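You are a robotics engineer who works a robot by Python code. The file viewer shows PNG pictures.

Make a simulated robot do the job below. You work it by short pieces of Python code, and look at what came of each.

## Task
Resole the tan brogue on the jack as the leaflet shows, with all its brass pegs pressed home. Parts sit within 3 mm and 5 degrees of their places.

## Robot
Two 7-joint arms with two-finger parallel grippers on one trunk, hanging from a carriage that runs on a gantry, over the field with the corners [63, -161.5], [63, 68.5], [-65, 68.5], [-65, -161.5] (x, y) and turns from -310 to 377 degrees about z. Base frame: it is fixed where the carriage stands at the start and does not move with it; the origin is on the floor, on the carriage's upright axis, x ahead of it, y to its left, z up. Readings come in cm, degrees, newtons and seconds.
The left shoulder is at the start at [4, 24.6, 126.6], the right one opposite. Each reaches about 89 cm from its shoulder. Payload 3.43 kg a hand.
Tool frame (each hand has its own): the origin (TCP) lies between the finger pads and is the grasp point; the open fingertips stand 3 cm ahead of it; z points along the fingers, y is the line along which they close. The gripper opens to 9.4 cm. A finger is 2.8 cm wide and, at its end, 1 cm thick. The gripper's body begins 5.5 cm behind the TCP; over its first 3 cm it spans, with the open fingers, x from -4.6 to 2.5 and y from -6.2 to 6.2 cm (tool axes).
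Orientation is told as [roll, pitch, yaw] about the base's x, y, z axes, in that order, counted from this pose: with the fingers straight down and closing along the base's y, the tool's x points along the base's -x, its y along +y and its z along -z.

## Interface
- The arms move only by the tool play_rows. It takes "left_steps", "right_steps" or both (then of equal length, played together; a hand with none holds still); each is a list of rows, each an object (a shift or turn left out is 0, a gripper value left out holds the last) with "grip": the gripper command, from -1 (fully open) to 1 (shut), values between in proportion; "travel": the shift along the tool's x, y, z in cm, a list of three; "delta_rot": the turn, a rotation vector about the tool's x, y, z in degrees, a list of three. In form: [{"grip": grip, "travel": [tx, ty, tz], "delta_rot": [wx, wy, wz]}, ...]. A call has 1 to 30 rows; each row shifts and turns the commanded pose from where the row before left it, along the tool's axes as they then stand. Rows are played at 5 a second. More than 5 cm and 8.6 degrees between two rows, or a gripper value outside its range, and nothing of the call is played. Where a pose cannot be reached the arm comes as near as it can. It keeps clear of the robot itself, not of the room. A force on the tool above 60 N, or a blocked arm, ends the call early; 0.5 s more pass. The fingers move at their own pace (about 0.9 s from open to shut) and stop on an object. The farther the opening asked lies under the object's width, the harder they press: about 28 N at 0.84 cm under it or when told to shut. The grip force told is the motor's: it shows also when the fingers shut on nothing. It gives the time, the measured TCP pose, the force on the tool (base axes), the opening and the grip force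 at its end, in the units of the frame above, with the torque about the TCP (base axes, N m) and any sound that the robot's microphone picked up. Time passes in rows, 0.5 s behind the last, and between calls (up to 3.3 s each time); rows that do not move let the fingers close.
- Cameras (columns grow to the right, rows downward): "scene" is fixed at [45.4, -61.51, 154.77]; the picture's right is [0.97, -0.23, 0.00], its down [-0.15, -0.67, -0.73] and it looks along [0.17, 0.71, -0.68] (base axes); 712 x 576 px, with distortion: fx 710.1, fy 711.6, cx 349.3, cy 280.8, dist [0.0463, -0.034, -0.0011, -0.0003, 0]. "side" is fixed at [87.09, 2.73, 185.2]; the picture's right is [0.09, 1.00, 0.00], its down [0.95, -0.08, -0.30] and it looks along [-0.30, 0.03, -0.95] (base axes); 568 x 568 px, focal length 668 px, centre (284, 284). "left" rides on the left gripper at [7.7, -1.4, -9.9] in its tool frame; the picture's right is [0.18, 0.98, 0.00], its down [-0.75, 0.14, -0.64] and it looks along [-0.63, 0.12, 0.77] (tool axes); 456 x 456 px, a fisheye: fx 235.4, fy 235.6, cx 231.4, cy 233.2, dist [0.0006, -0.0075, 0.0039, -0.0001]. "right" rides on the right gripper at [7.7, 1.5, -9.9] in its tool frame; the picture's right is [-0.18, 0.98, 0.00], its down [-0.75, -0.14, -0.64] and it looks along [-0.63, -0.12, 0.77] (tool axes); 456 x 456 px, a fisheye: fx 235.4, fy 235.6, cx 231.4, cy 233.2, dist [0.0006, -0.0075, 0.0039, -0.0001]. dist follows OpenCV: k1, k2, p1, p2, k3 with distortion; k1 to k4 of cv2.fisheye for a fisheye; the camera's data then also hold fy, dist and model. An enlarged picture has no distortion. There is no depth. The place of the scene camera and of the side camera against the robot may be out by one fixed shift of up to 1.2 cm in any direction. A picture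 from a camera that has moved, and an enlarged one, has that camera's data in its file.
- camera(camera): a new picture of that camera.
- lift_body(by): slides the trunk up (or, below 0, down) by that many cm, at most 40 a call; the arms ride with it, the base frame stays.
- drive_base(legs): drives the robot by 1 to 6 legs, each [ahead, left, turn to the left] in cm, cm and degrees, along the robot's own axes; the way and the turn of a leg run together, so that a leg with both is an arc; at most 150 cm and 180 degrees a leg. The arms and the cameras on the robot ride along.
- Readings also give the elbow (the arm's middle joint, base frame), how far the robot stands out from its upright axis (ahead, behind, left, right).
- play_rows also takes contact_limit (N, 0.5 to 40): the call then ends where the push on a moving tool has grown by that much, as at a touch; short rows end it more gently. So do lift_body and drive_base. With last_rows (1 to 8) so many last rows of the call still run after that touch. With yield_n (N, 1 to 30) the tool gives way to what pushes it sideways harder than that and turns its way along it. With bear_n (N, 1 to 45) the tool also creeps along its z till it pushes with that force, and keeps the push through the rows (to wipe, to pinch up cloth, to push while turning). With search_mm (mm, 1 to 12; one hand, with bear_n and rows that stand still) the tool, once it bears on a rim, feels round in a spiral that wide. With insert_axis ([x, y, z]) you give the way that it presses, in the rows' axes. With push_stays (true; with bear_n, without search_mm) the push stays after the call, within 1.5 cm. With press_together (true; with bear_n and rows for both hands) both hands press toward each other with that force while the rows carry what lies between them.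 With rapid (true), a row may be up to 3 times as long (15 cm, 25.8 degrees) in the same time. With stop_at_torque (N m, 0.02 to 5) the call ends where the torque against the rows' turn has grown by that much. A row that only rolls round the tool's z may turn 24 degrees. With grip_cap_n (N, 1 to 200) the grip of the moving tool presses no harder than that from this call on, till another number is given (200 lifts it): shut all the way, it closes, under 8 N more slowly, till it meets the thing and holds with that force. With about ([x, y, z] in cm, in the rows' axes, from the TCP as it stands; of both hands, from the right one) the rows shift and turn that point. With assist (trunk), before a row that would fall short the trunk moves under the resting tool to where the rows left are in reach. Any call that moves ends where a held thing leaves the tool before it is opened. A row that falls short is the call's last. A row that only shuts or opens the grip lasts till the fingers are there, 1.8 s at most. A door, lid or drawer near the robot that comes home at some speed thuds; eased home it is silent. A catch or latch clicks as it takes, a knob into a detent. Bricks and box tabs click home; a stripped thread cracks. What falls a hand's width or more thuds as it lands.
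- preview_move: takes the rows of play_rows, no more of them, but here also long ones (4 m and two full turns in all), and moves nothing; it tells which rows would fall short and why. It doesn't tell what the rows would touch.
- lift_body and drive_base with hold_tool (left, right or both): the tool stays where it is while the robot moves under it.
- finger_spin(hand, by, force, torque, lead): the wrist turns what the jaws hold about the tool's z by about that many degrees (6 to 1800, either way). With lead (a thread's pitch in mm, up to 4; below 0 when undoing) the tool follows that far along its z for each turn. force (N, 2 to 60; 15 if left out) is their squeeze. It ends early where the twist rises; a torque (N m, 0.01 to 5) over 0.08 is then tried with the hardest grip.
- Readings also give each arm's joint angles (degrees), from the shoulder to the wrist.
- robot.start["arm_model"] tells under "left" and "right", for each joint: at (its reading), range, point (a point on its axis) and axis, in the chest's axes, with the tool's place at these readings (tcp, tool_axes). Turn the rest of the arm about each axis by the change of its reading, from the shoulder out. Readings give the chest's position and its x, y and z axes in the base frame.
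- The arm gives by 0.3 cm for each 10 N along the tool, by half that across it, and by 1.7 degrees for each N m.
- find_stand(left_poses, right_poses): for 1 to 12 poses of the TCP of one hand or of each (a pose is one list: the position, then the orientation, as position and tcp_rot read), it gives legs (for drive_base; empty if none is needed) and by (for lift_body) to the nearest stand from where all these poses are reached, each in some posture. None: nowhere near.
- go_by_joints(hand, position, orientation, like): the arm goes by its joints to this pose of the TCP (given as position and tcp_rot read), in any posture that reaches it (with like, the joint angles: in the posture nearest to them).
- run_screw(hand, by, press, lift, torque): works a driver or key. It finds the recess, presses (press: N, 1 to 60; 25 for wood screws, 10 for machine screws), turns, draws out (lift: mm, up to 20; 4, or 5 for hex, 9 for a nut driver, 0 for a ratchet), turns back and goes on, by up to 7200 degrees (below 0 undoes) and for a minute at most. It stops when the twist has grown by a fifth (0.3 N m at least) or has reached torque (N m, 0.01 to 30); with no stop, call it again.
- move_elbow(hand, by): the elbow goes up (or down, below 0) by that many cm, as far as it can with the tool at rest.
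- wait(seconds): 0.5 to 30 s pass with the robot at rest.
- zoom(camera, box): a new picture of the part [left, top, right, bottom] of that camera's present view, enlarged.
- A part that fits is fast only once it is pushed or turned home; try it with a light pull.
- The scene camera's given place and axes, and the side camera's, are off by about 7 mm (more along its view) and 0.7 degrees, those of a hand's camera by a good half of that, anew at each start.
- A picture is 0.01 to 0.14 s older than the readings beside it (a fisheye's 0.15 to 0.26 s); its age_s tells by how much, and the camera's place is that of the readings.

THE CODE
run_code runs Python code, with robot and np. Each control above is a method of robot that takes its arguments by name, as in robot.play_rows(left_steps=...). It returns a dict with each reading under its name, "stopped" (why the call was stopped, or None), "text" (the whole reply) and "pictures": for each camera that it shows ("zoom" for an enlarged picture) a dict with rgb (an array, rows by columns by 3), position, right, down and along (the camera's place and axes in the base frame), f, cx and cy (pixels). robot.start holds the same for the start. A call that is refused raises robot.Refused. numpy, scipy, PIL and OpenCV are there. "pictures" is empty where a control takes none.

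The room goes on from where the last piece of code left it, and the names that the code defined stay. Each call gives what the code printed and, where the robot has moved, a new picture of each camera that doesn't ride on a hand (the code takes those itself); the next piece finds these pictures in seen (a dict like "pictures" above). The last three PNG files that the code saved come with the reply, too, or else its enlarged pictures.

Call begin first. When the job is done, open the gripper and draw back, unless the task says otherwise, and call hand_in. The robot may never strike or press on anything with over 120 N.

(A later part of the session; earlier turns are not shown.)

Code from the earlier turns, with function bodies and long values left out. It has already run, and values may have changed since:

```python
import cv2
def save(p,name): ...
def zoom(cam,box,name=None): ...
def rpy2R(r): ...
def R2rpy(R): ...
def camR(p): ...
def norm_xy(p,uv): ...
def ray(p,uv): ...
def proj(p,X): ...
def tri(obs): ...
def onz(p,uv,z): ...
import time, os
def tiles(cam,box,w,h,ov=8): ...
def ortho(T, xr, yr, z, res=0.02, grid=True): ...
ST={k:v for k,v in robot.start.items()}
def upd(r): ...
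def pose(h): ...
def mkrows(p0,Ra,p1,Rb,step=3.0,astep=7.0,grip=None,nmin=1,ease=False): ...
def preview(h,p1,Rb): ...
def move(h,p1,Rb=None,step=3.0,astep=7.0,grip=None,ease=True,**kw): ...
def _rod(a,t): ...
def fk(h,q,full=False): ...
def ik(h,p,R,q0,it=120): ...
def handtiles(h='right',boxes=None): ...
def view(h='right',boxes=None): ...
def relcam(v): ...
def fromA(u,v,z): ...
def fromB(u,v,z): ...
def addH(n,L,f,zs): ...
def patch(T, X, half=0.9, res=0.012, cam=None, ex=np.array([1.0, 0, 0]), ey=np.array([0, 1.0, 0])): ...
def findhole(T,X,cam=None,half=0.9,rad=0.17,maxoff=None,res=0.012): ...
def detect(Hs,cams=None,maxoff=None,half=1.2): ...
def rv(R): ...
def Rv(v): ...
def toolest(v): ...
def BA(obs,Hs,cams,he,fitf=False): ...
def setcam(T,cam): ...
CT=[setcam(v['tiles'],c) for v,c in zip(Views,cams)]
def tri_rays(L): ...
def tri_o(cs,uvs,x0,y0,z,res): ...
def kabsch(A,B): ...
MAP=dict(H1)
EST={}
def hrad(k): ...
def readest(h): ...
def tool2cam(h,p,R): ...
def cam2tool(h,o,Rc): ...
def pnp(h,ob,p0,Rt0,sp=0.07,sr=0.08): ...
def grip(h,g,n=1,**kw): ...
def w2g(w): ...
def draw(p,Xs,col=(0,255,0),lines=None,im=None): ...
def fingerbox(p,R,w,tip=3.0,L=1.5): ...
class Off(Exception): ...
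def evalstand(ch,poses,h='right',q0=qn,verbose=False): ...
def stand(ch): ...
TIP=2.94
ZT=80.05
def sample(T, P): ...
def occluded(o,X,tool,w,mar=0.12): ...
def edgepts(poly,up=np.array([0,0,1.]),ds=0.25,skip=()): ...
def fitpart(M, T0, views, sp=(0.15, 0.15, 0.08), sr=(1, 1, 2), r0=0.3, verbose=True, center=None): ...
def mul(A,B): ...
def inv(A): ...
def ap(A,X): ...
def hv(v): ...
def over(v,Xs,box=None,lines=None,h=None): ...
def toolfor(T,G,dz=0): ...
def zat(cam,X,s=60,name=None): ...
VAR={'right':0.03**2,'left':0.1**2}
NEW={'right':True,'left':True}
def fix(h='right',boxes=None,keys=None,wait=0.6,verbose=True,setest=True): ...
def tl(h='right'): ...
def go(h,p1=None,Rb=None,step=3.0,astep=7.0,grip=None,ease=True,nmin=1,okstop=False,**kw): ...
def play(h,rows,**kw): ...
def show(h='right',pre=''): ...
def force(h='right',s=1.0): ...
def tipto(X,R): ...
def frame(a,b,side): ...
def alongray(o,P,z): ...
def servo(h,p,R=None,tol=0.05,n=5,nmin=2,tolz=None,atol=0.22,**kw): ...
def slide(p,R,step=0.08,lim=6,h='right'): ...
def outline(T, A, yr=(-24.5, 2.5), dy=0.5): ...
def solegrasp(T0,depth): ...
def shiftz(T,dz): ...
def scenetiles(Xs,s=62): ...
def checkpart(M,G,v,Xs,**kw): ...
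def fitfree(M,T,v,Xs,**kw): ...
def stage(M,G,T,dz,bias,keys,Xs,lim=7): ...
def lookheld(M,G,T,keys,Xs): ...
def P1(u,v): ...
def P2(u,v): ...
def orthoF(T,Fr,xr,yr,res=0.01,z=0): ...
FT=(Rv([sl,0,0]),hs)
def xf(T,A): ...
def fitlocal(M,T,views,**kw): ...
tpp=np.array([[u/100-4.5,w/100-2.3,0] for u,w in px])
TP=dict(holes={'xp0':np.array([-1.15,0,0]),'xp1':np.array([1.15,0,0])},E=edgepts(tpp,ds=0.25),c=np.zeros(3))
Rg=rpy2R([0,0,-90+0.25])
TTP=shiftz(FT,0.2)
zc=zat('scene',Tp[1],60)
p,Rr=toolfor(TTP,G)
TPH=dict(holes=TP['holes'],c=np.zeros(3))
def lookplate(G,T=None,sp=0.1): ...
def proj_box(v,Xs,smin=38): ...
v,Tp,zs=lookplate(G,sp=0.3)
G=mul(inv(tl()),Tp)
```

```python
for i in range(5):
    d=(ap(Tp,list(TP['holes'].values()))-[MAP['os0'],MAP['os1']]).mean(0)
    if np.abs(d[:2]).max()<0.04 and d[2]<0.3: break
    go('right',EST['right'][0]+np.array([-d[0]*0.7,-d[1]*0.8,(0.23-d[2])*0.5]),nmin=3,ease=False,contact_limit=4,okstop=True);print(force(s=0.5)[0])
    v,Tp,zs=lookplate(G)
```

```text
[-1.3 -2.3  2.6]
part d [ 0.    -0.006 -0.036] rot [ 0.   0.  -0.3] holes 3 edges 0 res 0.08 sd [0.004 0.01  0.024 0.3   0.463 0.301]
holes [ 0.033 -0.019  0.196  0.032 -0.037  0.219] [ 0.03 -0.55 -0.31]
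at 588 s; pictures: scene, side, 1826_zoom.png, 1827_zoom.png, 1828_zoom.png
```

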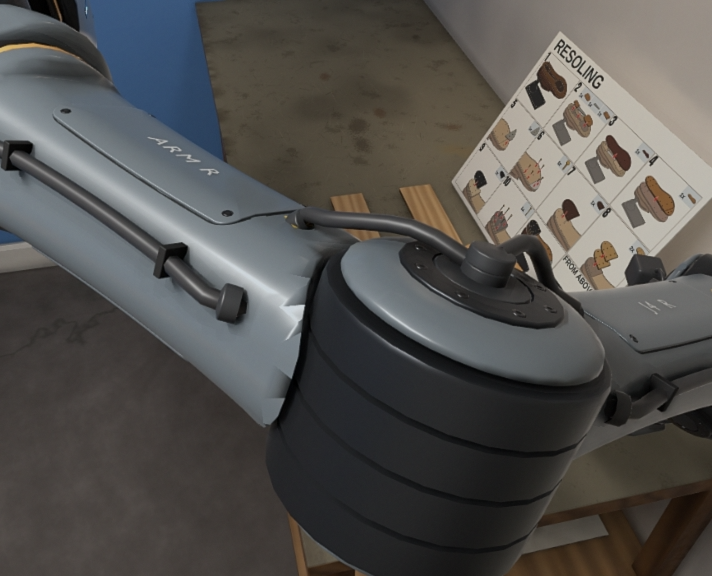

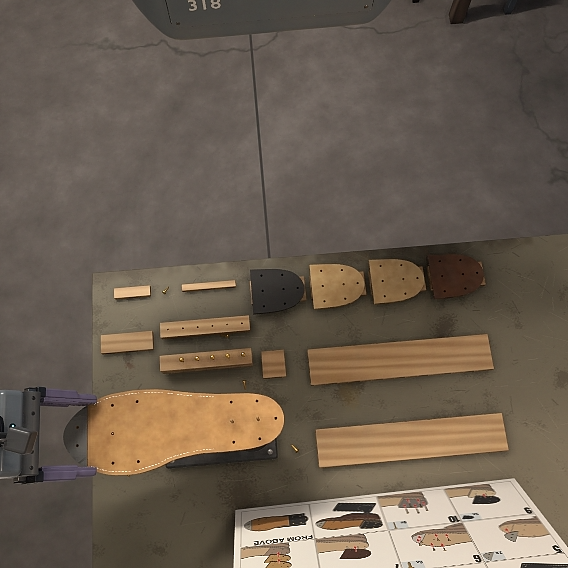

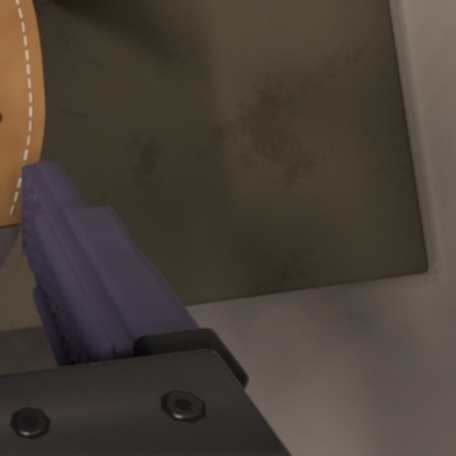

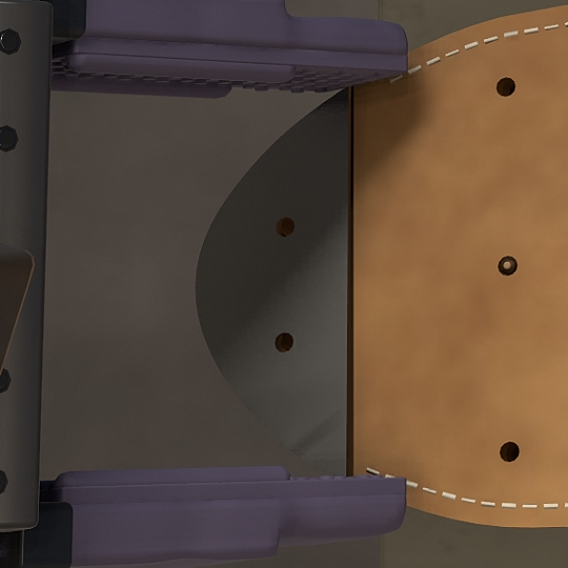

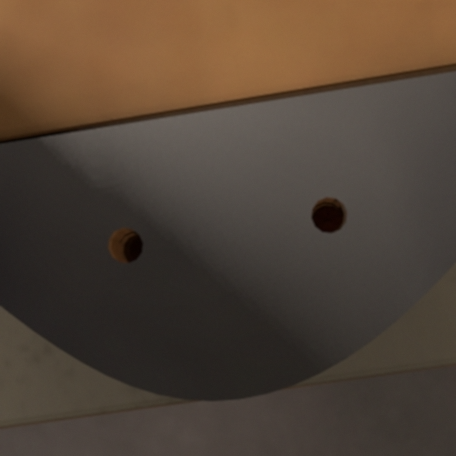

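```python
grip('right',w2g(9.0),n=4)
v,Tp,zs=lookplate(None,Tp)
go('right',EST['right'][0]+[0,-1.2,3],step=0.6)
upd(robot.wait(seconds=4))
v,Tp,zs=lookplate(None,Tp);save(zs,'a.png');TPf=Tp
```

```text
part d [-0.006 -0.031 -0.06 ] rot [-0.   -0.02 -0.33] holes 3 edges 0 res 0.19 sd [0.006 0.006 0.026 0.3   0.498 0.216]
holes [ 0.027 -0.034  0.133  0.027 -0.064  0.155] [ 0.03 -0.52 -0.64]
part d [ 0.006 -0.022 -0.058] rot [ 0.   -0.02  0.36] holes 3 edges 0 res 0.22 sd [0.006 0.005 0.023 0.3   0.499 0.211]
holes [ 0.034 -0.054  0.071  0.034 -0.07   0.096] [ 0.03 -0.6  -0.29]
at 597 s; pictures: scene, side, a.png
```

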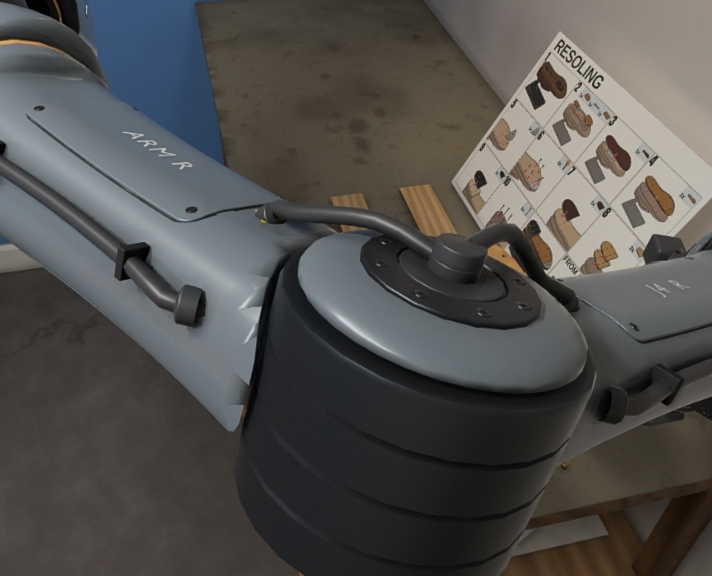

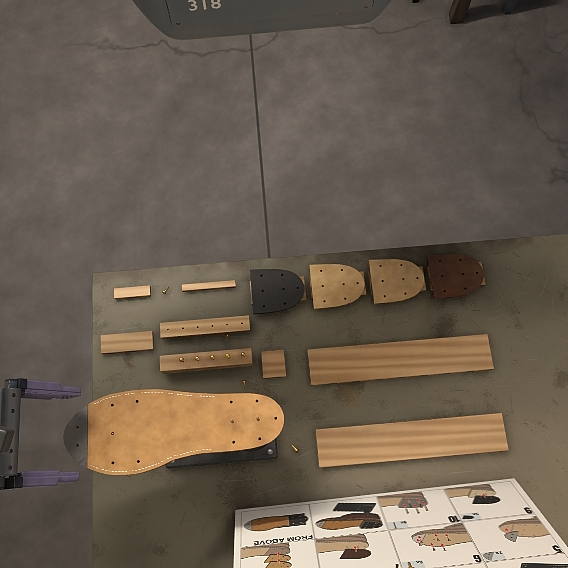

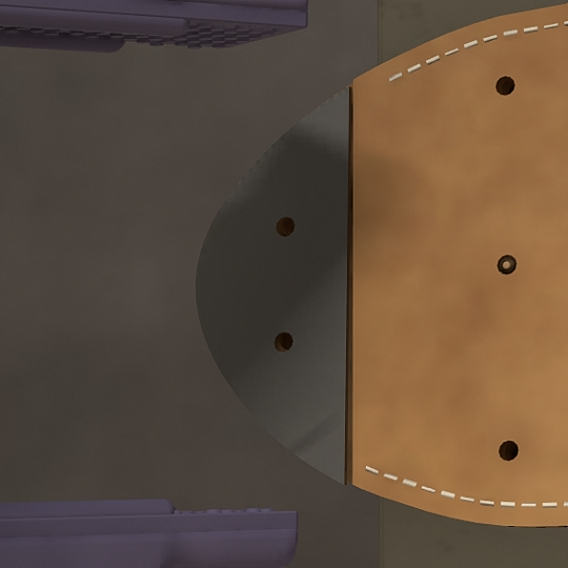

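```python
zs_plate_ref=zat('side',FT[1],45)
OS01={k:MAP.pop(k) for k in('os0','os1')}
go('right',[76,-22,110],[0,0,-90]);go('right',[62,-12,106],[0,0,-180]);stand([24,16,135]);VAR['right']=0.1**2;NEW['right']=True
go('right',[58,-8,100],[0,0,110]);go('right',[57,-9,88],[0,0,90]);v1=fix()
go('right',[56,-14,88],[0,0,170]);v2=fix()
def pz(v,X,h='right',s=38):
    uv=proj(v['F'],X)[0];c=np.clip(uv,s,456-s);return setcam([zoom(h,[c[0]-s,c[1]-s,c[0]+s,c[1]+s])],v['cam'])[0]
z2=pz(v2,[54,-14.2,80.3])
save(np.hstack([ortho(T,[52.5,55.5],[-15.5,-13],80.3,0.005,False) for T in (v1['T'],[z2])]),'a.png');save(z2,'b.png')
PG0={'P1':[53.9,-14.2],'P2':[62.3,-5.2],'P3':[70.7,-2.2],'P4':[70.2,-11.3],'P5':[83.2,-20.4],'P6':[80.9,4.8]}
save(np.vstack([np.hstack([ortho(CT[i],[x-2,x+2],[y-2,y+2],80.25,0.016) for x,y in PG0.values()]) for i in (0,1,9,5)]),'c.png')
```

```text
chest [23.78, 15.8, 134.63] [24.06, 15.82, 1.3]
fix [56.965 -9.155 88.186] [-0.003 -0.215 90.148] n 9 e 0.25 sd 0.015 vs read [ 0.039 -0.037  0.05 ] vs est [-0.035 -0.155  0.186] [ 0.21 -0.    0.15]
fix [ 56.215 -14.032  87.856] [  0.158  -0.063 169.693] n 20 e 0.30 sd 0.015 vs read [-0.016 -0.057  0.024] vs est [ 0.215 -0.032 -0.144] [-0.14  0.09 -0.31]
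at 617 s; pictures: scene, side, a.png, b.png, c.png
```

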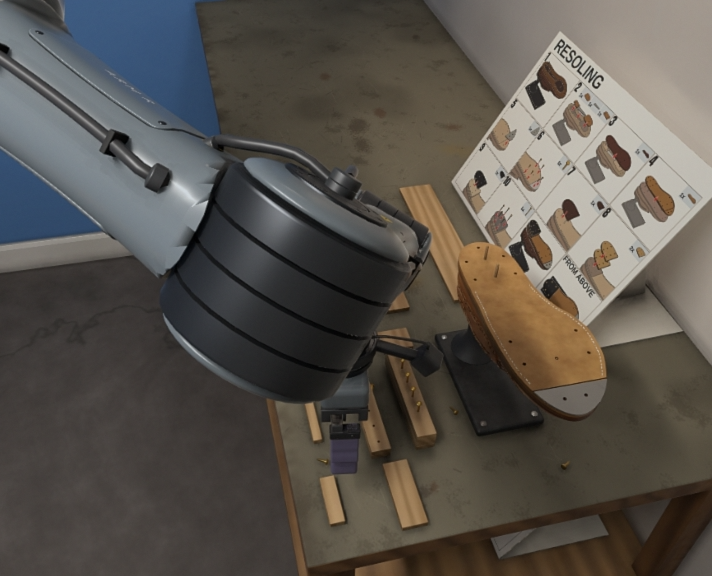

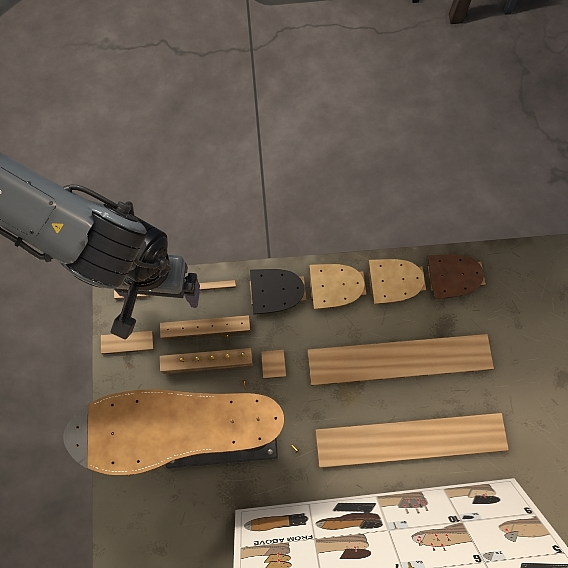

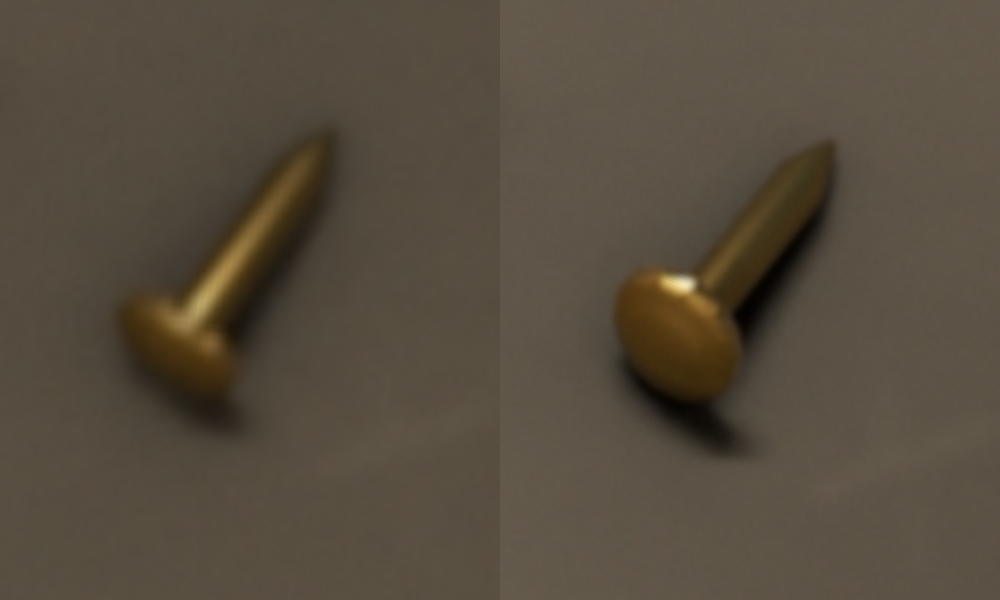

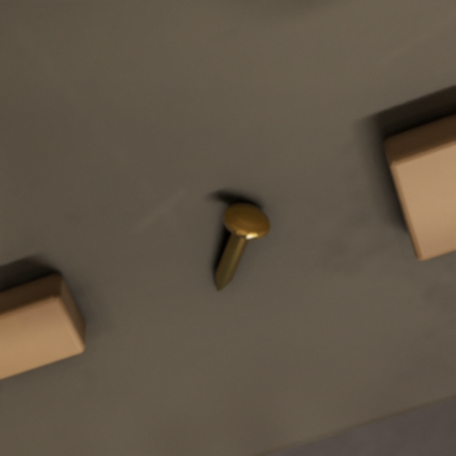

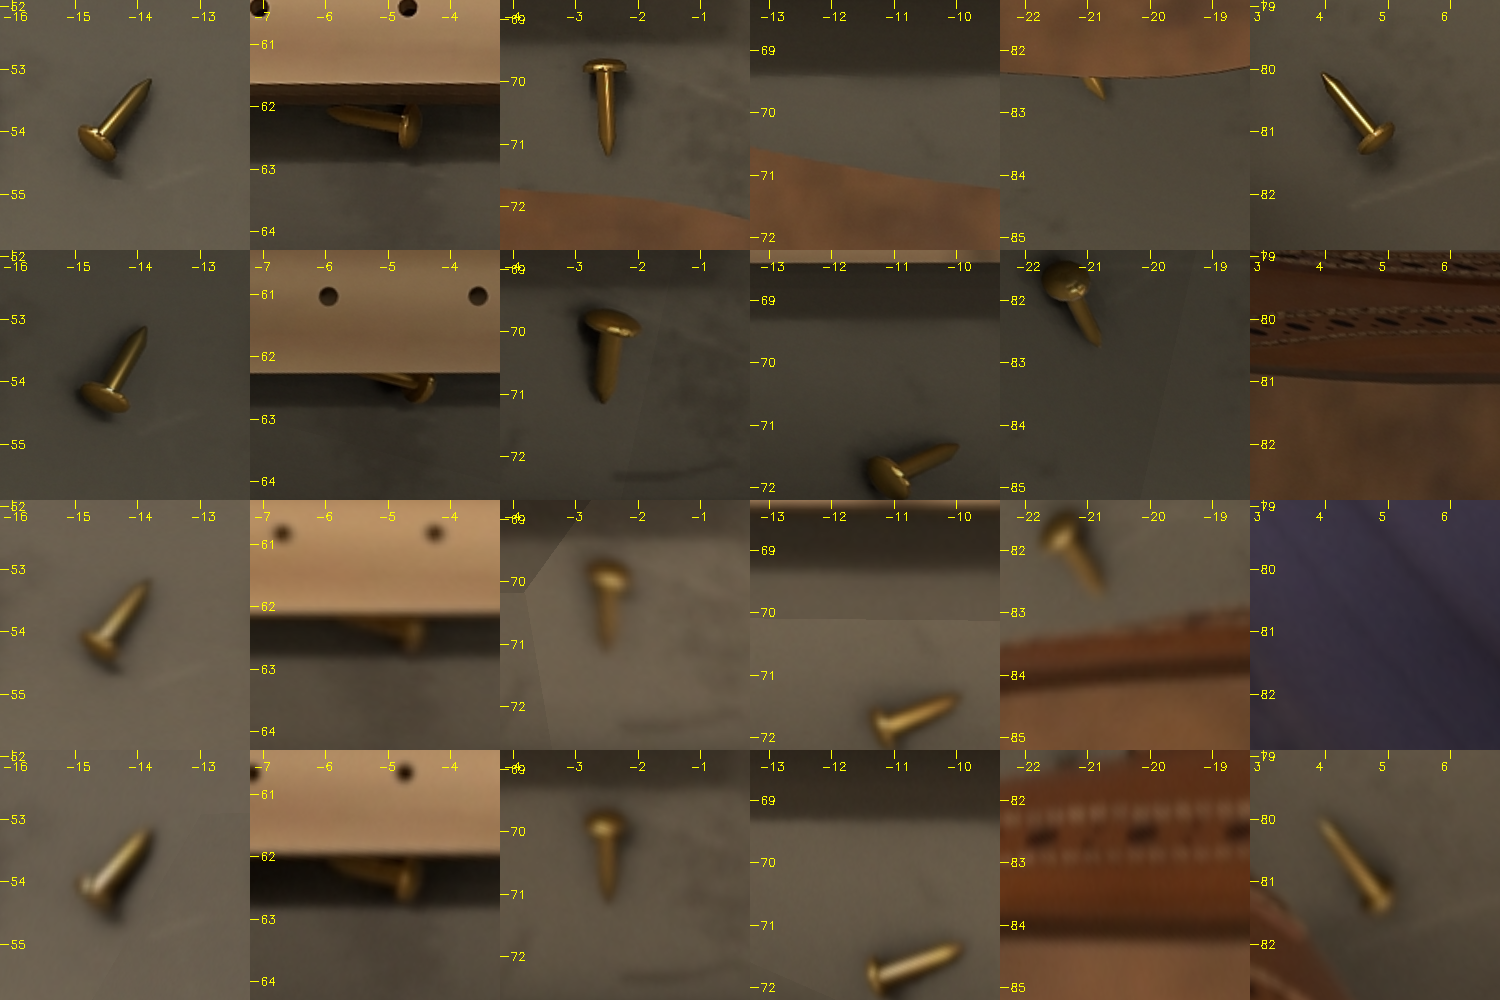

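```python
from scipy.optimize import minimize
PL=1.38
def pegpts(H,d,L=None):
    L=PL if L is None else L
    d=d/np.linalg.norm(d);a=np.cross(d,[0.3,0.5,0.81]);a/=np.linalg.norm(a);b=np.cross(d,a);t=np.linspace(0,2*np.pi,20,endpoint=False);c=np.outer(np.cos(t),a)+np.outer(np.sin(t),b)
    head=np.concatenate([H+d*z+c*r for z,r in((0.08,0.27),(0.05,0.335),(0.0,0.35),(-0.05,0.31),(-0.1,0.2),(-0.125,0.05))])
    sh=np.concatenate([H+d*z+c*r for z,r in((0.05,0.13),(L-0.3,0.13),(L,0.025))])
    return head,sh
def brass(im):
    f=cv2.GaussianBlur(im.astype(np.float32),(0,0),0.7);R,Gc,B=f[...,0],f[...,1],f[...,2]
    sat=(R-B)/(R+B+8);s=np.clip((sat-0.27)/0.09,-1,1)
    s[(B>Gc*1.02)]=0   # fingers: no evidence
    return s
def fitpeg(views,H0,d0,L=None,sp=0.25,sd=0.4,verbose=True,tries=6,plane=None):
    # views: list of single calibrated zoom pictures
    H0=np.array(H0,float);d0=np.array(d0,float);d0/=np.linalg.norm(d0);D=[];L=PL if L is None else L
    for p in views:
        c=(H0+d0*L/2-p['position'])@camR(p);sc=p['f']/c[2];uv=proj(p,H0+d0*L/2)[0];r=int(sc*(L/2+0.9))
        x0,y0=max(0,int(uv[0])-r),max(0,int(uv[1])-r);s=brass(p['rgb'])[y0:int(uv[1])+r,x0:int(uv[0])+r]
        if s.size<100: continue
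        k=max(1,int(round(130/sc)));s=cv2.resize(s,None,fx=k,fy=k,interpolation=cv2.INTER_LINEAR)
        D.append((p,camR(p),s,np.array([x0,y0]),k,(sc*k)**2))
    a=np.cross(d0,[0.3,0.5,0.81]);a/=np.linalg.norm(a);b=np.cross(d0,a)
    def un(x): d=d0+a*x[3]+b*x[4];return H0+x[:3],d/np.linalg.norm(d)
    def cost(x):
        H,d=un(x);tot=0
        for p,Rc,s,o,k,ar in D:
            m=np.zeros(s.shape,np.uint8)
            for P in pegpts(H,d,L):
                c=(P-p['position'])@Rc;uv=(c[:,:2]/c[:,2:]*p['f']+[p['cx'],p['cy']]-o+0.5)*k-0.5
                cv2.fillConvexPoly(m,cv2.convexHull(np.round(uv*16).astype(np.int32)),255,cv2.LINE_AA,4)
            tot-=(s*m).sum()/255/ar
        pr=0.01*((x[:3]/sp)**2).sum()+0.01*((x[3:]/sd)**2).sum()
        if plane is not None: pr+=plane(H,d)
        return tot+pr
    best=None;rs=np.random.RandomState(0)
    for i in range(tries):
        x0=np.zeros(5) if i==0 else (best.x if i%2 else 0)+rs.randn(5)*np.r_[[sp*0.4]*3,[sd*0.3]*2]
        s=minimize(cost,x0,method='Nelder-Mead',options=dict(initial_simplex=np.vstack([x0,x0+np.eye(5)*0.1]),xatol=0.003,fatol=1e-4,maxfev=350))
        if best is None or s.fun<best.fun: best=s
    H,d=un(best.x)
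    if verbose: print('peg H',H,'d',d,'tip',H+d*L,'score %.2f'%(-best.fun/len(D)),'moved',best.x[:3])
    return H,d
def pegpic(views,H,d,L=None,size=440,half=None):
    L=PL if L is None else L;out=[];half=half or L/2+0.9
    for p in views:
        c=(H+d*L/2-p['position'])@camR(p);sc=p['f']/c[2];uv=proj(p,H+d*L/2)[0];k=size/(2*half*sc)
        Mx=np.array([[k,0,size/2-k*uv[0]],[0,k,size/2-k*uv[1]]]);im=cv2.warpAffine(p['rgb'],Mx,(size,size),flags=cv2.INTER_CUBIC)
        im=(255*(im/255.)**0.75).astype(np.uint8)
        for P in pegpts(H,d,L):
            q=proj(p,P)*k+Mx[:,2];hl=cv2.convexHull(np.round(q*16).astype(np.int32));cv2.polylines(im,[hl],True,(0,255,255),1,cv2.LINE_AA,4)
        out.append(im)
    return np.hstack(out)
def lying(H,d): return 0.5*((H[2]-ZT-0.345)/0.1)**2*0.1+0.5*((d[2]+0.2)/0.1)**2*0.1
z1=[t for t in v1['T'] if 0<proj(t,[54,-14.2,80.3])[0][0]<456 and 0<proj(t,[54,-14.2,80.3])[0][1]<456][0]
t=time.time();zc=zat('scene',[54,-14.2,80.3],60)
H,d=fitpeg([z1,z2,zc],[54.17,-14.62,80.4],[-0.78,0.62,-0.2]);print(time.time()-t)
save(pegpic([z1,z2,zc],H,d),'a.png')
```

```text
peg H [ 54.247 -14.636  80.411] d [-0.779  0.588 -0.22 ] tip [ 53.173 -13.825  80.107] score 0.47 moved [ 0.077 -0.016  0.011]
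2.063533067703247
at 617 s; pictures: a.png
```

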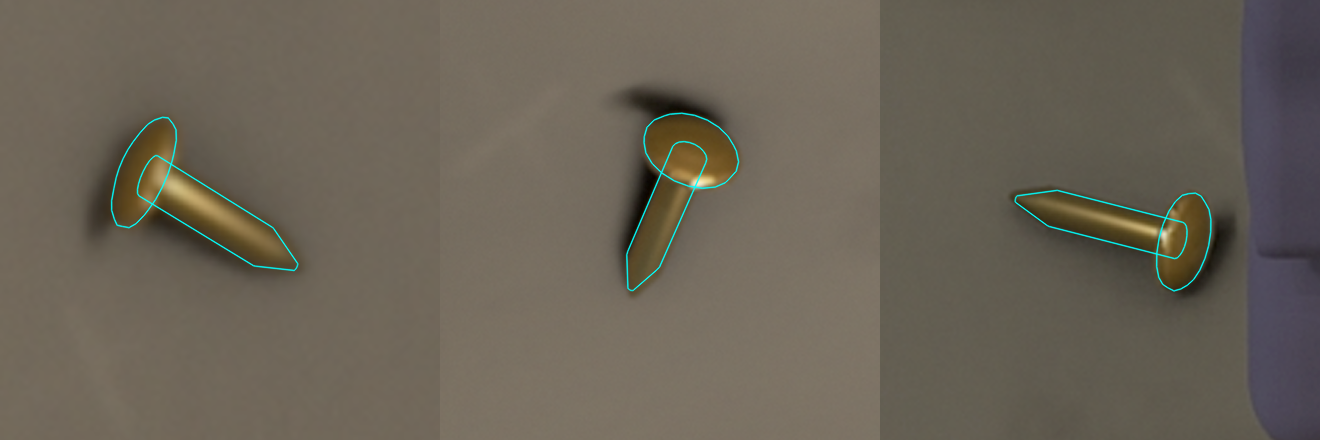

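```python
def peggrasp(H,d,th=25,off=0.33,side=1,yaw=None):
    # side=1: lean toward the camera, head at the camera-side corner ; side=-1: the other corner
    dh=np.array([d[0],d[1],0]);dh/=np.linalg.norm(dh)
    if yaw is None: yaw=np.degrees(np.arctan2(side*dh[1],side*dh[0]))
    R=rpy2R([0,-th*side,yaw]);u=side*np.array([np.cos(np.radians(yaw)),np.sin(np.radians(yaw)),0])
    C=np.array([H[0],H[1],ZT])-off*u
    return C-R@[1.4*side,0,TIP],R
pg,Rg=peggrasp(H,d);print(pg,R2rpy(Rg));evalstand(ST['chest position'],[(pg,Rg)],verbose=True)
grip('right',w2g(1.25))
go('right',pg+[0,0,4],Rg);v=fix()
v=servo('right',pg+[0,0,1.0],Rg,tol=0.07,nmin=3,n=5,tolz=0.1,atol=0.4)
z=pz(v,H);H2,d2=fitpeg([z],H,d,plane=lying)
X,Ln=fingerbox(pg,Rg,1.25,TIP,0.5)
save(over(v,X,lines=Ln,box=[190,120,290,220]),'a.png')
```

```text
[ 54.49  -14.818  83.306] [  0.    -25.    142.961]
   [ 54.49  -14.818  83.306] [  0. -25. 143.] [  70.   56. -116.   98.  -55.    8.  -15.] 0.0 29
fix [ 54.434 -14.825  87.3  ] [  0.077 -24.881 143.085] n 13 e 0.26 sd 0.021 vs read [-0.063 -0.033  0.003] vs est [-0.056 -0.006 -0.006] [-0.13 -0.05  0.16]
servo 3 at [ 54.52  -14.787  84.322] [  0.03 -24.84 143.09] err [0.03  0.031 0.016] [-0.12 -0.11  0.15] cmd err [0.013 0.008 0.001] n 6
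peg H [ 54.27 -14.65  80.4 ] d [-0.81   0.543 -0.22 ] tip [ 53.151 -13.901  80.096] score 0.37 moved [ 0.022 -0.014 -0.011]
at 630 s; pictures: scene, side, a.png
```

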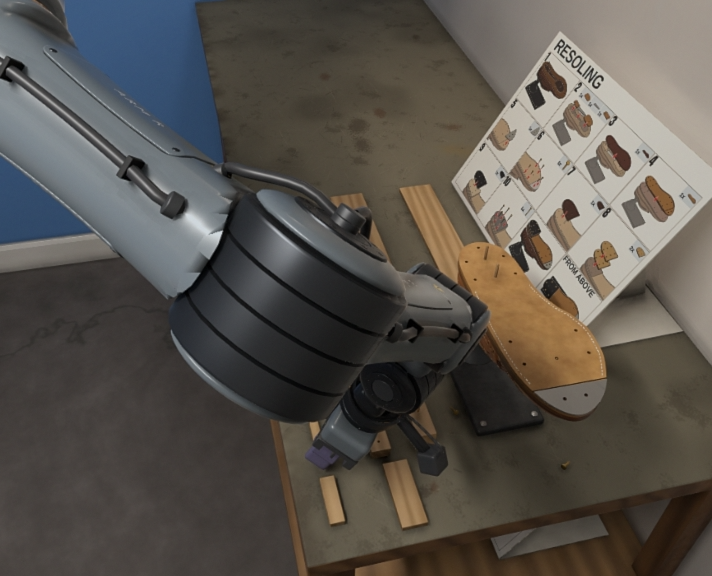

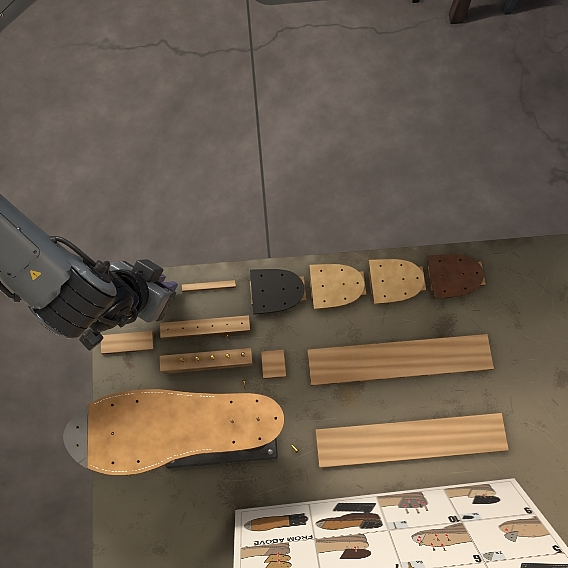

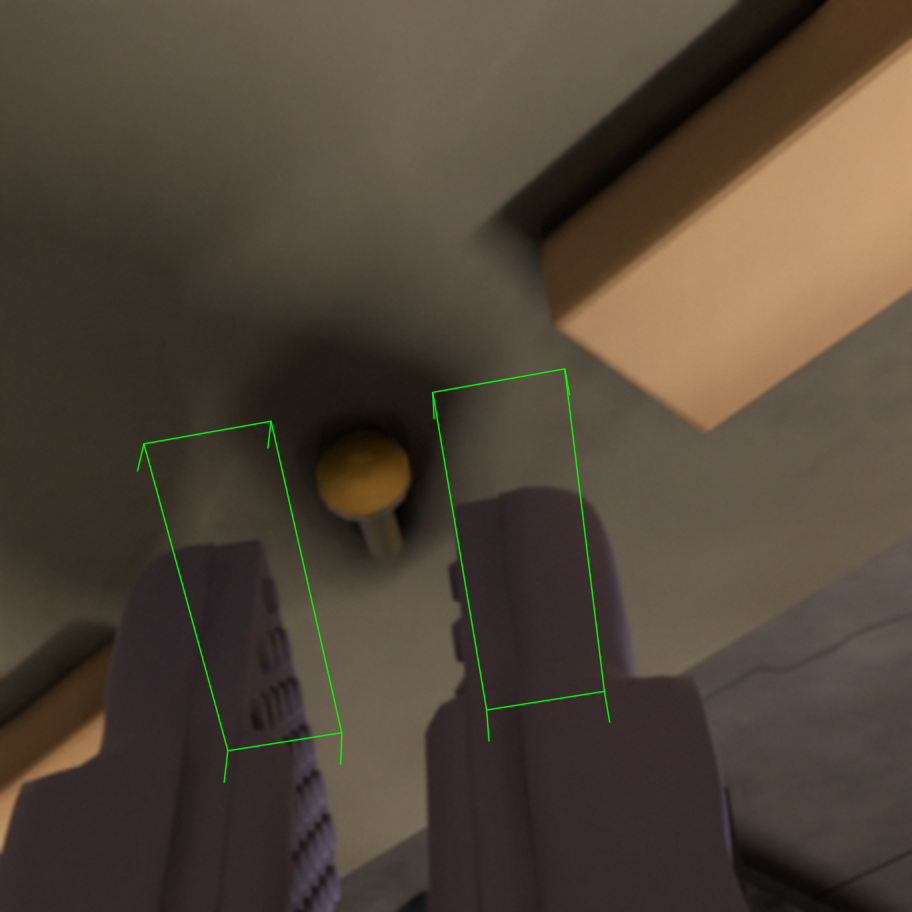

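```python
r,F=slide(pg+[0,0,-0.35],EST['right'][1],step=0.06,lim=2.5)
v=fix(setest=False,wait=0);print(v['tp']-pg,'head in tool',ap(inv(tl()),H))
z0=pz(v,H)
grip('right',1,grip_cap_n=10);grip('right',1,n=4);show()
v=fix(setest=False,wait=0);z1=pz(v,H)
Hh,dh=ap(inv(tl()),H),tl()[0].T@d
go('right',EST['right'][0]+[0,0,1.5],step=0.4);show();v=fix();z2=pz(v,ap(tl(),Hh))
save(np.hstack([z0['rgb'],z1['rgb'],z2['rgb']]),'a.png')
```

```text
STOPPED stopped in row 21 (right hand): the force on the tool changed by as much as was asked; the comm
slide: z left 0.38 F [ 0.7 -0.5 -0.4] T [-0.02 -0.02  0.01]
fix [ 54.459 -14.86   83.301] [  0.005 -24.793 143.101] n 6 e 0.10 sd 0.025 vs read [-0.049 -0.013  0.012] vs est [-0.034 -0.044 -0.035] [-0.01 -0.06 -0.01]
[-0.031 -0.042 -0.005] head in tool [ 0.936 -0.053  2.751]
 r [54.52, -14.88, 83.36] [0.0, -24.8, 143.1] F [0.3, 1.1, -0.4] T [-0.02, 0.03, 0.0] w 0.61 gf 12.4
fix [ 54.465 -14.878  83.302] [  0.001 -24.793 143.11 ] n 6 e 0.13 sd 0.025 vs read [-0.047 -0.019  0.013] vs est [-0.029 -0.061 -0.034] [-0.01 -0.06  0.  ]
 r [54.45, -14.93, 84.69] [0.0, -24.8, 143.1] F [0.6, -0.1, 0.3] T [0.0, 0.0, 0.01] w 0.61 gf 11.7
fix [ 54.489 -14.916  84.752] [  0.015 -24.842 143.112] n 8 e 0.21 sd 0.022 vs read [-0.042 -0.035  0.036] vs est [-0.004 -0.1   -0.084] [ 0.01 -0.01  0.01]
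at 639 s; pictures: scene, side, a.png
```

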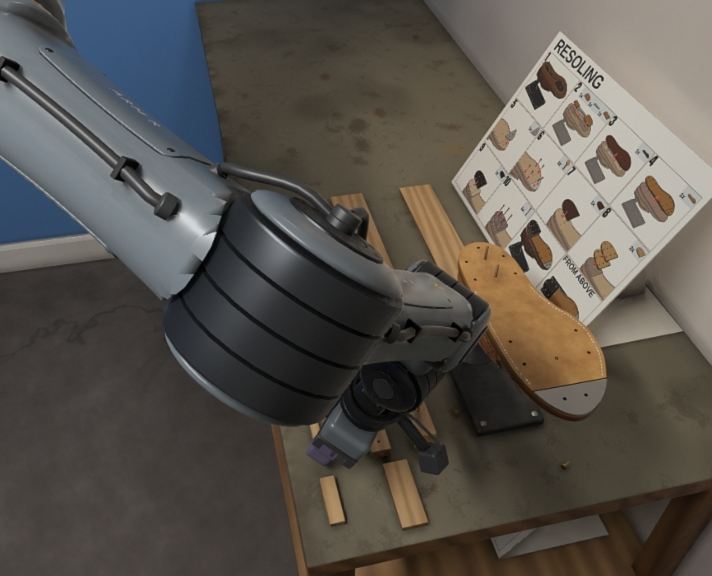

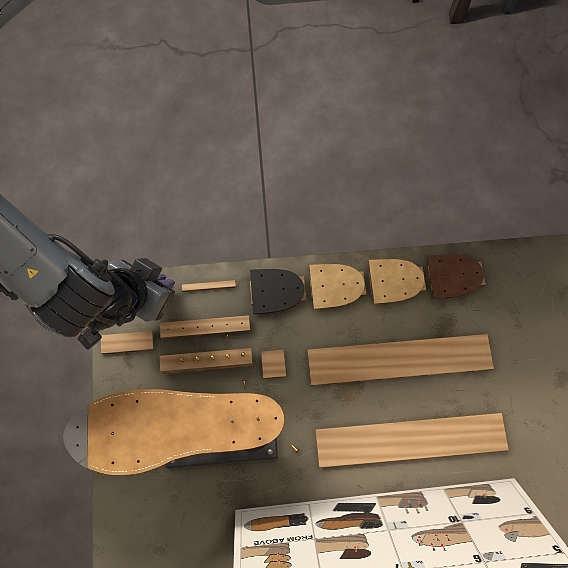

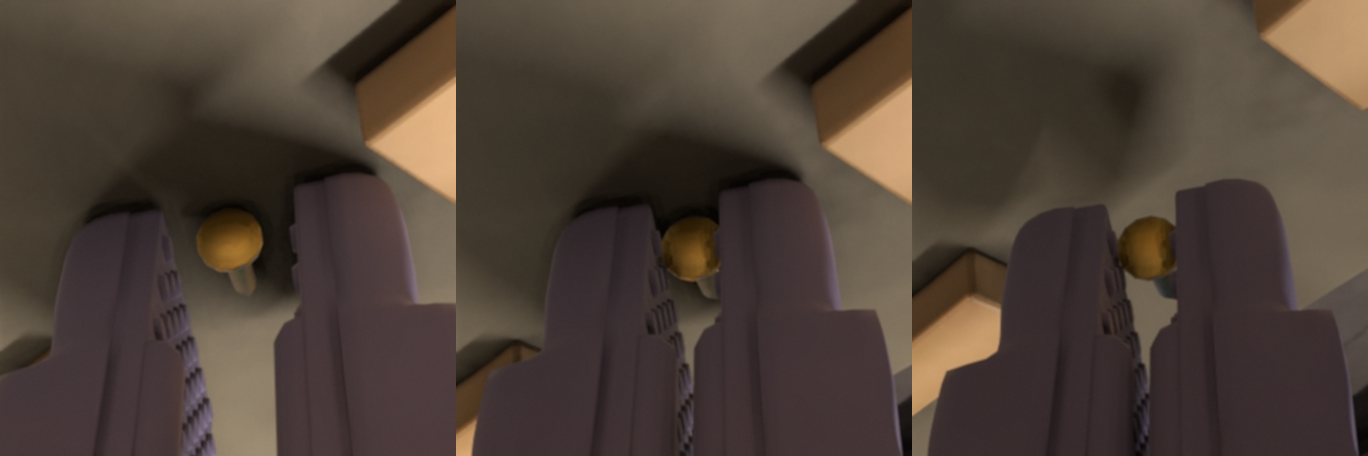

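```python
Hh=np.array([0.85,0,2.75]);dh=np.array([-0.78,0,0.62])
Rv90=rpy2R([0,0,90])
go('right',[58,-22,92],Rv90,step=2,astep=5);stand([25,30,136]);VAR['right']=0.1**2;NEW['right']=True
go('right',[60.75,-16.2,88],Rv90);v=fix();print(ST['right_joint angles'],ST['right_elbow'])
def pegheld(v,Hh,dh,cams_=('scene',),L=None,name='a.png',sp=0.15,sd=0.3):
    T=tl();H=ap(T,Hh);d=T[0]@dh;Lq=PL if L is None else L
    vs=[pz(v,H+d*Lq/2)]+[zat(c,H+d*Lq/2,60 if c=='scene' else 48) for c in cams_]
    def pl(H,d): return 0.02*((ap(inv(T),H)[1])/0.03)**2
    H,d=fitpeg(vs,H,d,L=L,sp=sp,sd=sd,plane=pl,verbose=False)
    Hh,dh=ap(inv(T),H),T[0].T@d
    print('in hand: head',Hh,'dir',dh,'pivot %.1f side %.1f'%(np.degrees(np.arctan2(dh[0],dh[2])),np.degrees(np.arcsin(dh[1]))),'tip world',H+d*Lq)
    if name: save(pegpic(vs,H,d,L),name)
    return Hh,dh
Hh1,dh1=pegheld(v,Hh,dh)
```

```text
chest [24.71, 30.21, 135.92] [24.41, 30.18, 1.3]
fix [ 60.913 -16.197  87.873] [-0.074  0.052 90.102] n 0 e 0.00 sd 0.0 vs read [0. 0. 0.] vs est [ 0.163  0.003 -0.127] [-0.05 -0.07  0.1 ]
[76.5, 75.3, -115.2, 99.8, -52.5, -9.5, 23.3] [40.54, -26.1, 131.97]
in hand: head [ 0.894 -0.002  2.766] dir [-0.808 -0.023  0.588] pivot -54.0 side -1.3 tip world [ 60.95  -15.979  84.295]
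at 649 s; pictures: scene, side, a.png
```

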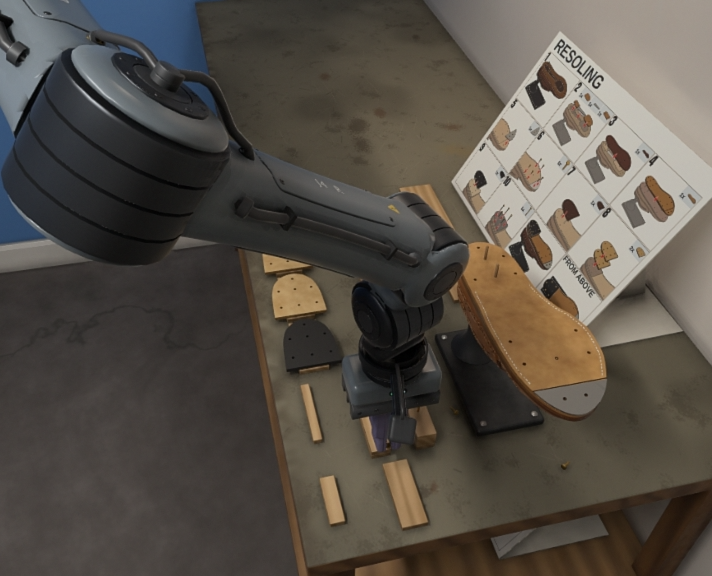

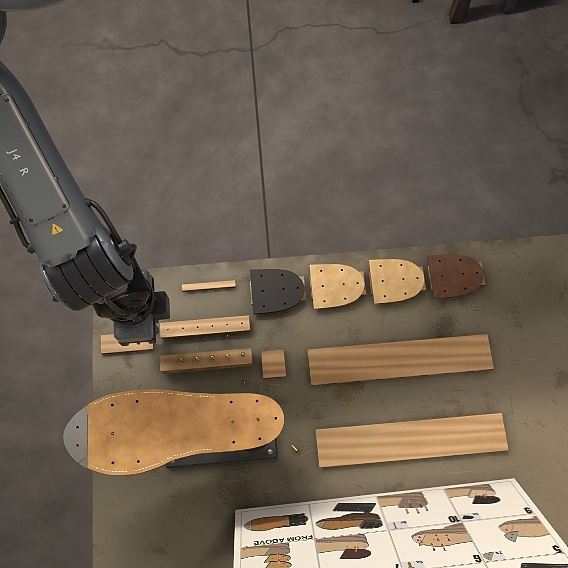

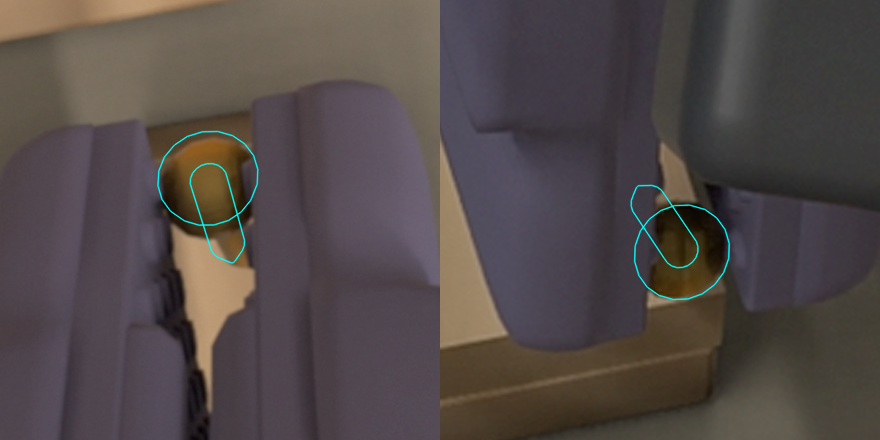

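```python
R00=rpy2R([0,0,0]);XW=59.56;ZB=81.56
def pivotpush(Hh,dh,y=-8.1,over=0.0,R=None,sg=1):
    R=R00 if R is None else R
    hw=R@Hh;dw=R@dh
    zt=ZB+0.1+TIP;x0=XW-0.2-dw[0]*PL-hw[0]
    go('right',[x0-0.2,y,zt+2.5],R);v=fix()
    v=servo('right',[x0,y,zt+0.05],R,tol=0.1,nmin=2,n=3,tolz=0.1,atol=0.5)
    x1=XW-0.13-hw[0]+over
    dx=min(0.65,x1-x0);p0=EST['right'][0]
    rows=mkrows(p0,EST['right'][1],np.array([x0+dx,y,zt+0.55]),EST['right'][1],0.07,nmin=2)
    if x1-x0-dx>0.01: rows+=mkrows(np.array([x0+dx,y,zt+0.55]),EST['right'][1],np.array([x1,y,zt+0.55]),EST['right'][1],0.07)
    r=play('right',rows,contact_limit=8)
    EST['right']=(readest('right')[0] if r['stopped'] else np.array([x1,y,zt+0.55]),EST['right'][1]);NEW['right']=True
    print(force());v=fix(setest=False,wait=0);print('head to wall',XW-ap(tl(),Hh)[0]);show()
    return v
go('right',[57,-12,89],[0,0,40])
v=pivotpush(Hh1,dh1)
z1=pz(v,ap(tl(),Hh1))
go('right',EST['right'][0]+[-1.8,0,1.0],step=0.4);v=fix()
Hh2,dh2=pegheld(v,Hh1,np.array([0,0,1.]),cams_=(),name='b.png');save(z1,'a.png')
```

```text
fix [58.844 -8.311 87.315] [-0.06   0.335 -0.043] n 17 e 0.43 sd 0.008 vs read [ 0.066 -0.028  0.017] vs est [-0.095 -0.211  0.215] [-0.06  0.33 -0.04]
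servo 2 at [59.137 -8.123 84.597] [-0.06  0.34 -0.02] err [-0.002 -0.023 -0.053] [-0.06  0.34 -0.02] cmd err [ 0.003 -0.007 -0.02 ] n 15
(array([-0.6,  0.1,  0.2]), array([ 0.01,  0.  , -0.02]))
fix [60.277 -8.087 85.039] [-0.169  0.043 -0.047] n 15 e 0.37 sd 0.005 vs read [ 0.015 -0.063  0.002] vs est [-0.047  0.013 -0.111] [-0.11 -0.3  -0.03]
head to wall 0.17922677756623528
 r [60.34, -8.12, 85.04] [-0.2, 0.0, -0.2] F [-0.6, 0.1, 0.2] T [0.01, 0.0, -0.02] w 0.62 gf 11.3
fix [58.446 -8.101 86.12 ] [-0.196 -0.039 -0.053] n 15 e 0.44 sd 0.007 vs read [ 0.014 -0.031 -0.065] vs est [-0.078 -0.001 -0.03 ] [-0.14 -0.38 -0.03]
in hand: head [0.878 0.001 2.746] dir [-0.059  0.017  0.998] pivot -3.4 side 1.0 tip world [57.653 -8.089 81.996]
at 667 s; pictures: scene, side, b.png, a.png
```

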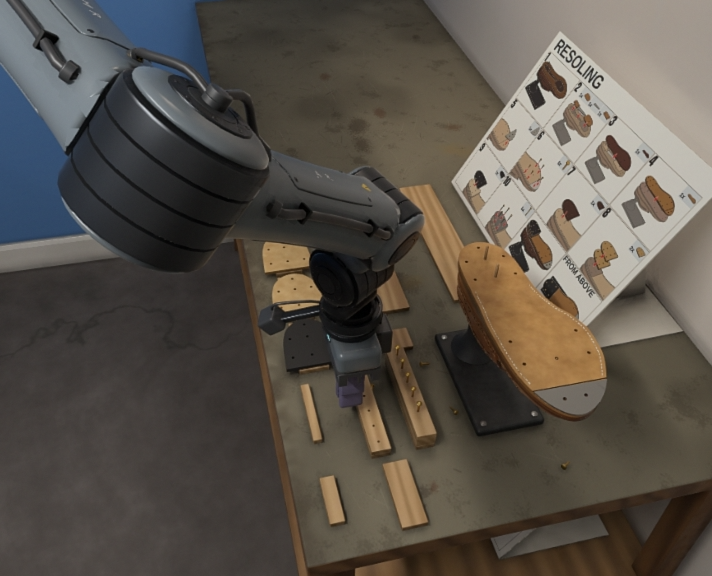

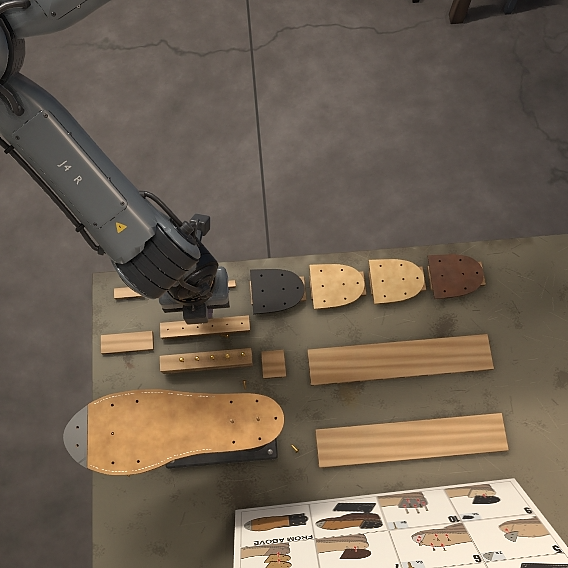

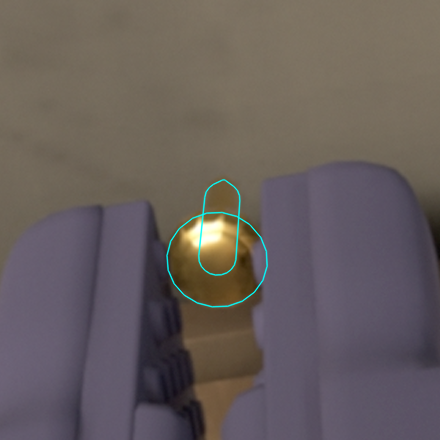

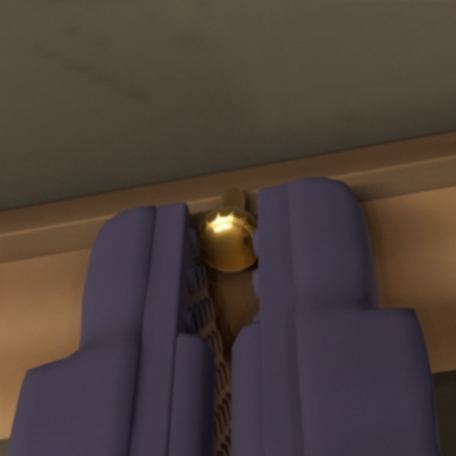

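```python
Rp=rpy2R([-45,0,0]);pp=np.array([58.3,-10.5,94])-Rp@[0.9,0,3.4]
evalstand(ST['chest position'],[(pp,Rp)],verbose=True)
go('right',[58,-8,95],R00);go('right',pp,Rp);v=fix()
Hh3,dh3=pegheld(v,Hh2,dh2)
```

```text
[59.2   -8.096 96.404] [-45.   0.   0.] [  96.   26. -144.  114.  -84.  -17.  172.] 2.89 -3
 r [58.89, -8.06, 95.91] [-33.9, 0.5, -0.1] F [0.8, -0.8, -0.2] T [0.01, 0.0, 0.02] w 0.62 gf 11.2
Traceback (most recent call last):
  File "code82", line 4, in <module>
    go('right',[58,-8,95],R00);go('right',pp,Rp);v=fix()
                               ~~^^^^^^^^^^^^^^^
  File "code30", line 28, in go
    if not okstop or short: show(h);raise Off(f"off target {pr-p1} {np.degrees(rv(Rr@Rb.T))} {r['stopped']} {short}")
                                    ^^^^^^^^^^^^^^^^^^^^^^^^^^^^^^^^^^^^^^^^^^^^^^^^^^^^^^^^^^^^^^^^^^^^^^^^^^^^^^^^^
Off: off target [-0.331 -0.024 -0.491] [11.041  0.433 -0.125] None ['right hand out of reach, approached as far as the arm can: row 8 (row 8: joint 5, 7 at its end (1 is at the shoulder); short by 0.1 cm and 3.0 degrees)']
at 671 s; pictures: scene, side
```

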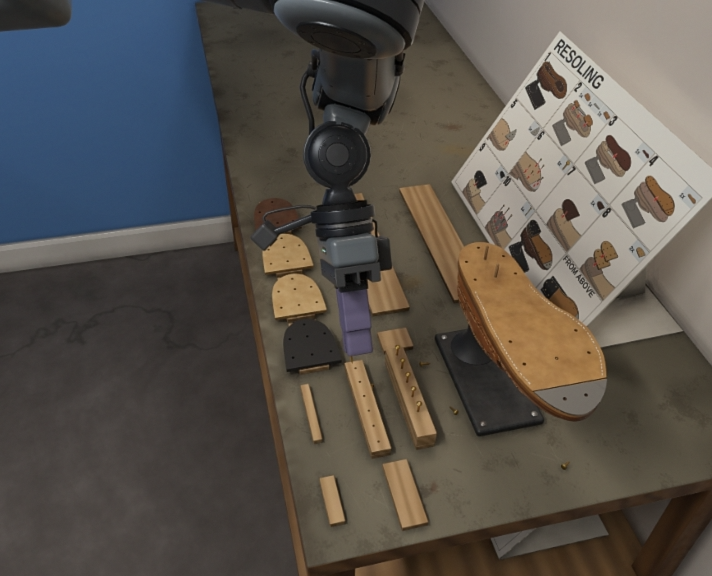

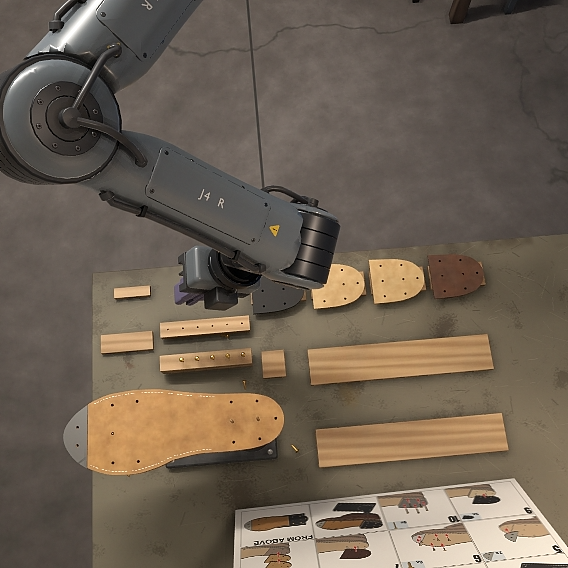

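```python
Rp=Rv(np.radians([-33,0,0]))@rpy2R([0,0,15]);pp=np.array([59.2,-9.0,93])-Rp@[0.9,0,3.4]
evalstand(ST['chest position'],[(pp,Rp)],verbose=True)
go('right',pp,Rp);v=fix()
Hh3,dh3=pegheld(v,Hh2,dh2)
```

```text
[60.069 -6.953 95.725] [-32.   8.  13.] [  98.   36. -139.  116.  -80.  -19.  156.] 0.0 4
fix [60.154 -7.091 95.901] [-32.302   7.819  12.553] n 14 e 0.34 sd 0.019 vs read [ 0.012 -0.039 -0.027] vs est [ 0.085 -0.138  0.176] [-0.13 -0.32 -0.08]
in hand: head [0.919 0.007 2.723] dir [-0.044  0.022  0.999] pivot -2.5 side 1.2 tip world [59.331 -9.487 92.563]
at 673 s; pictures: scene, side, a.png
```

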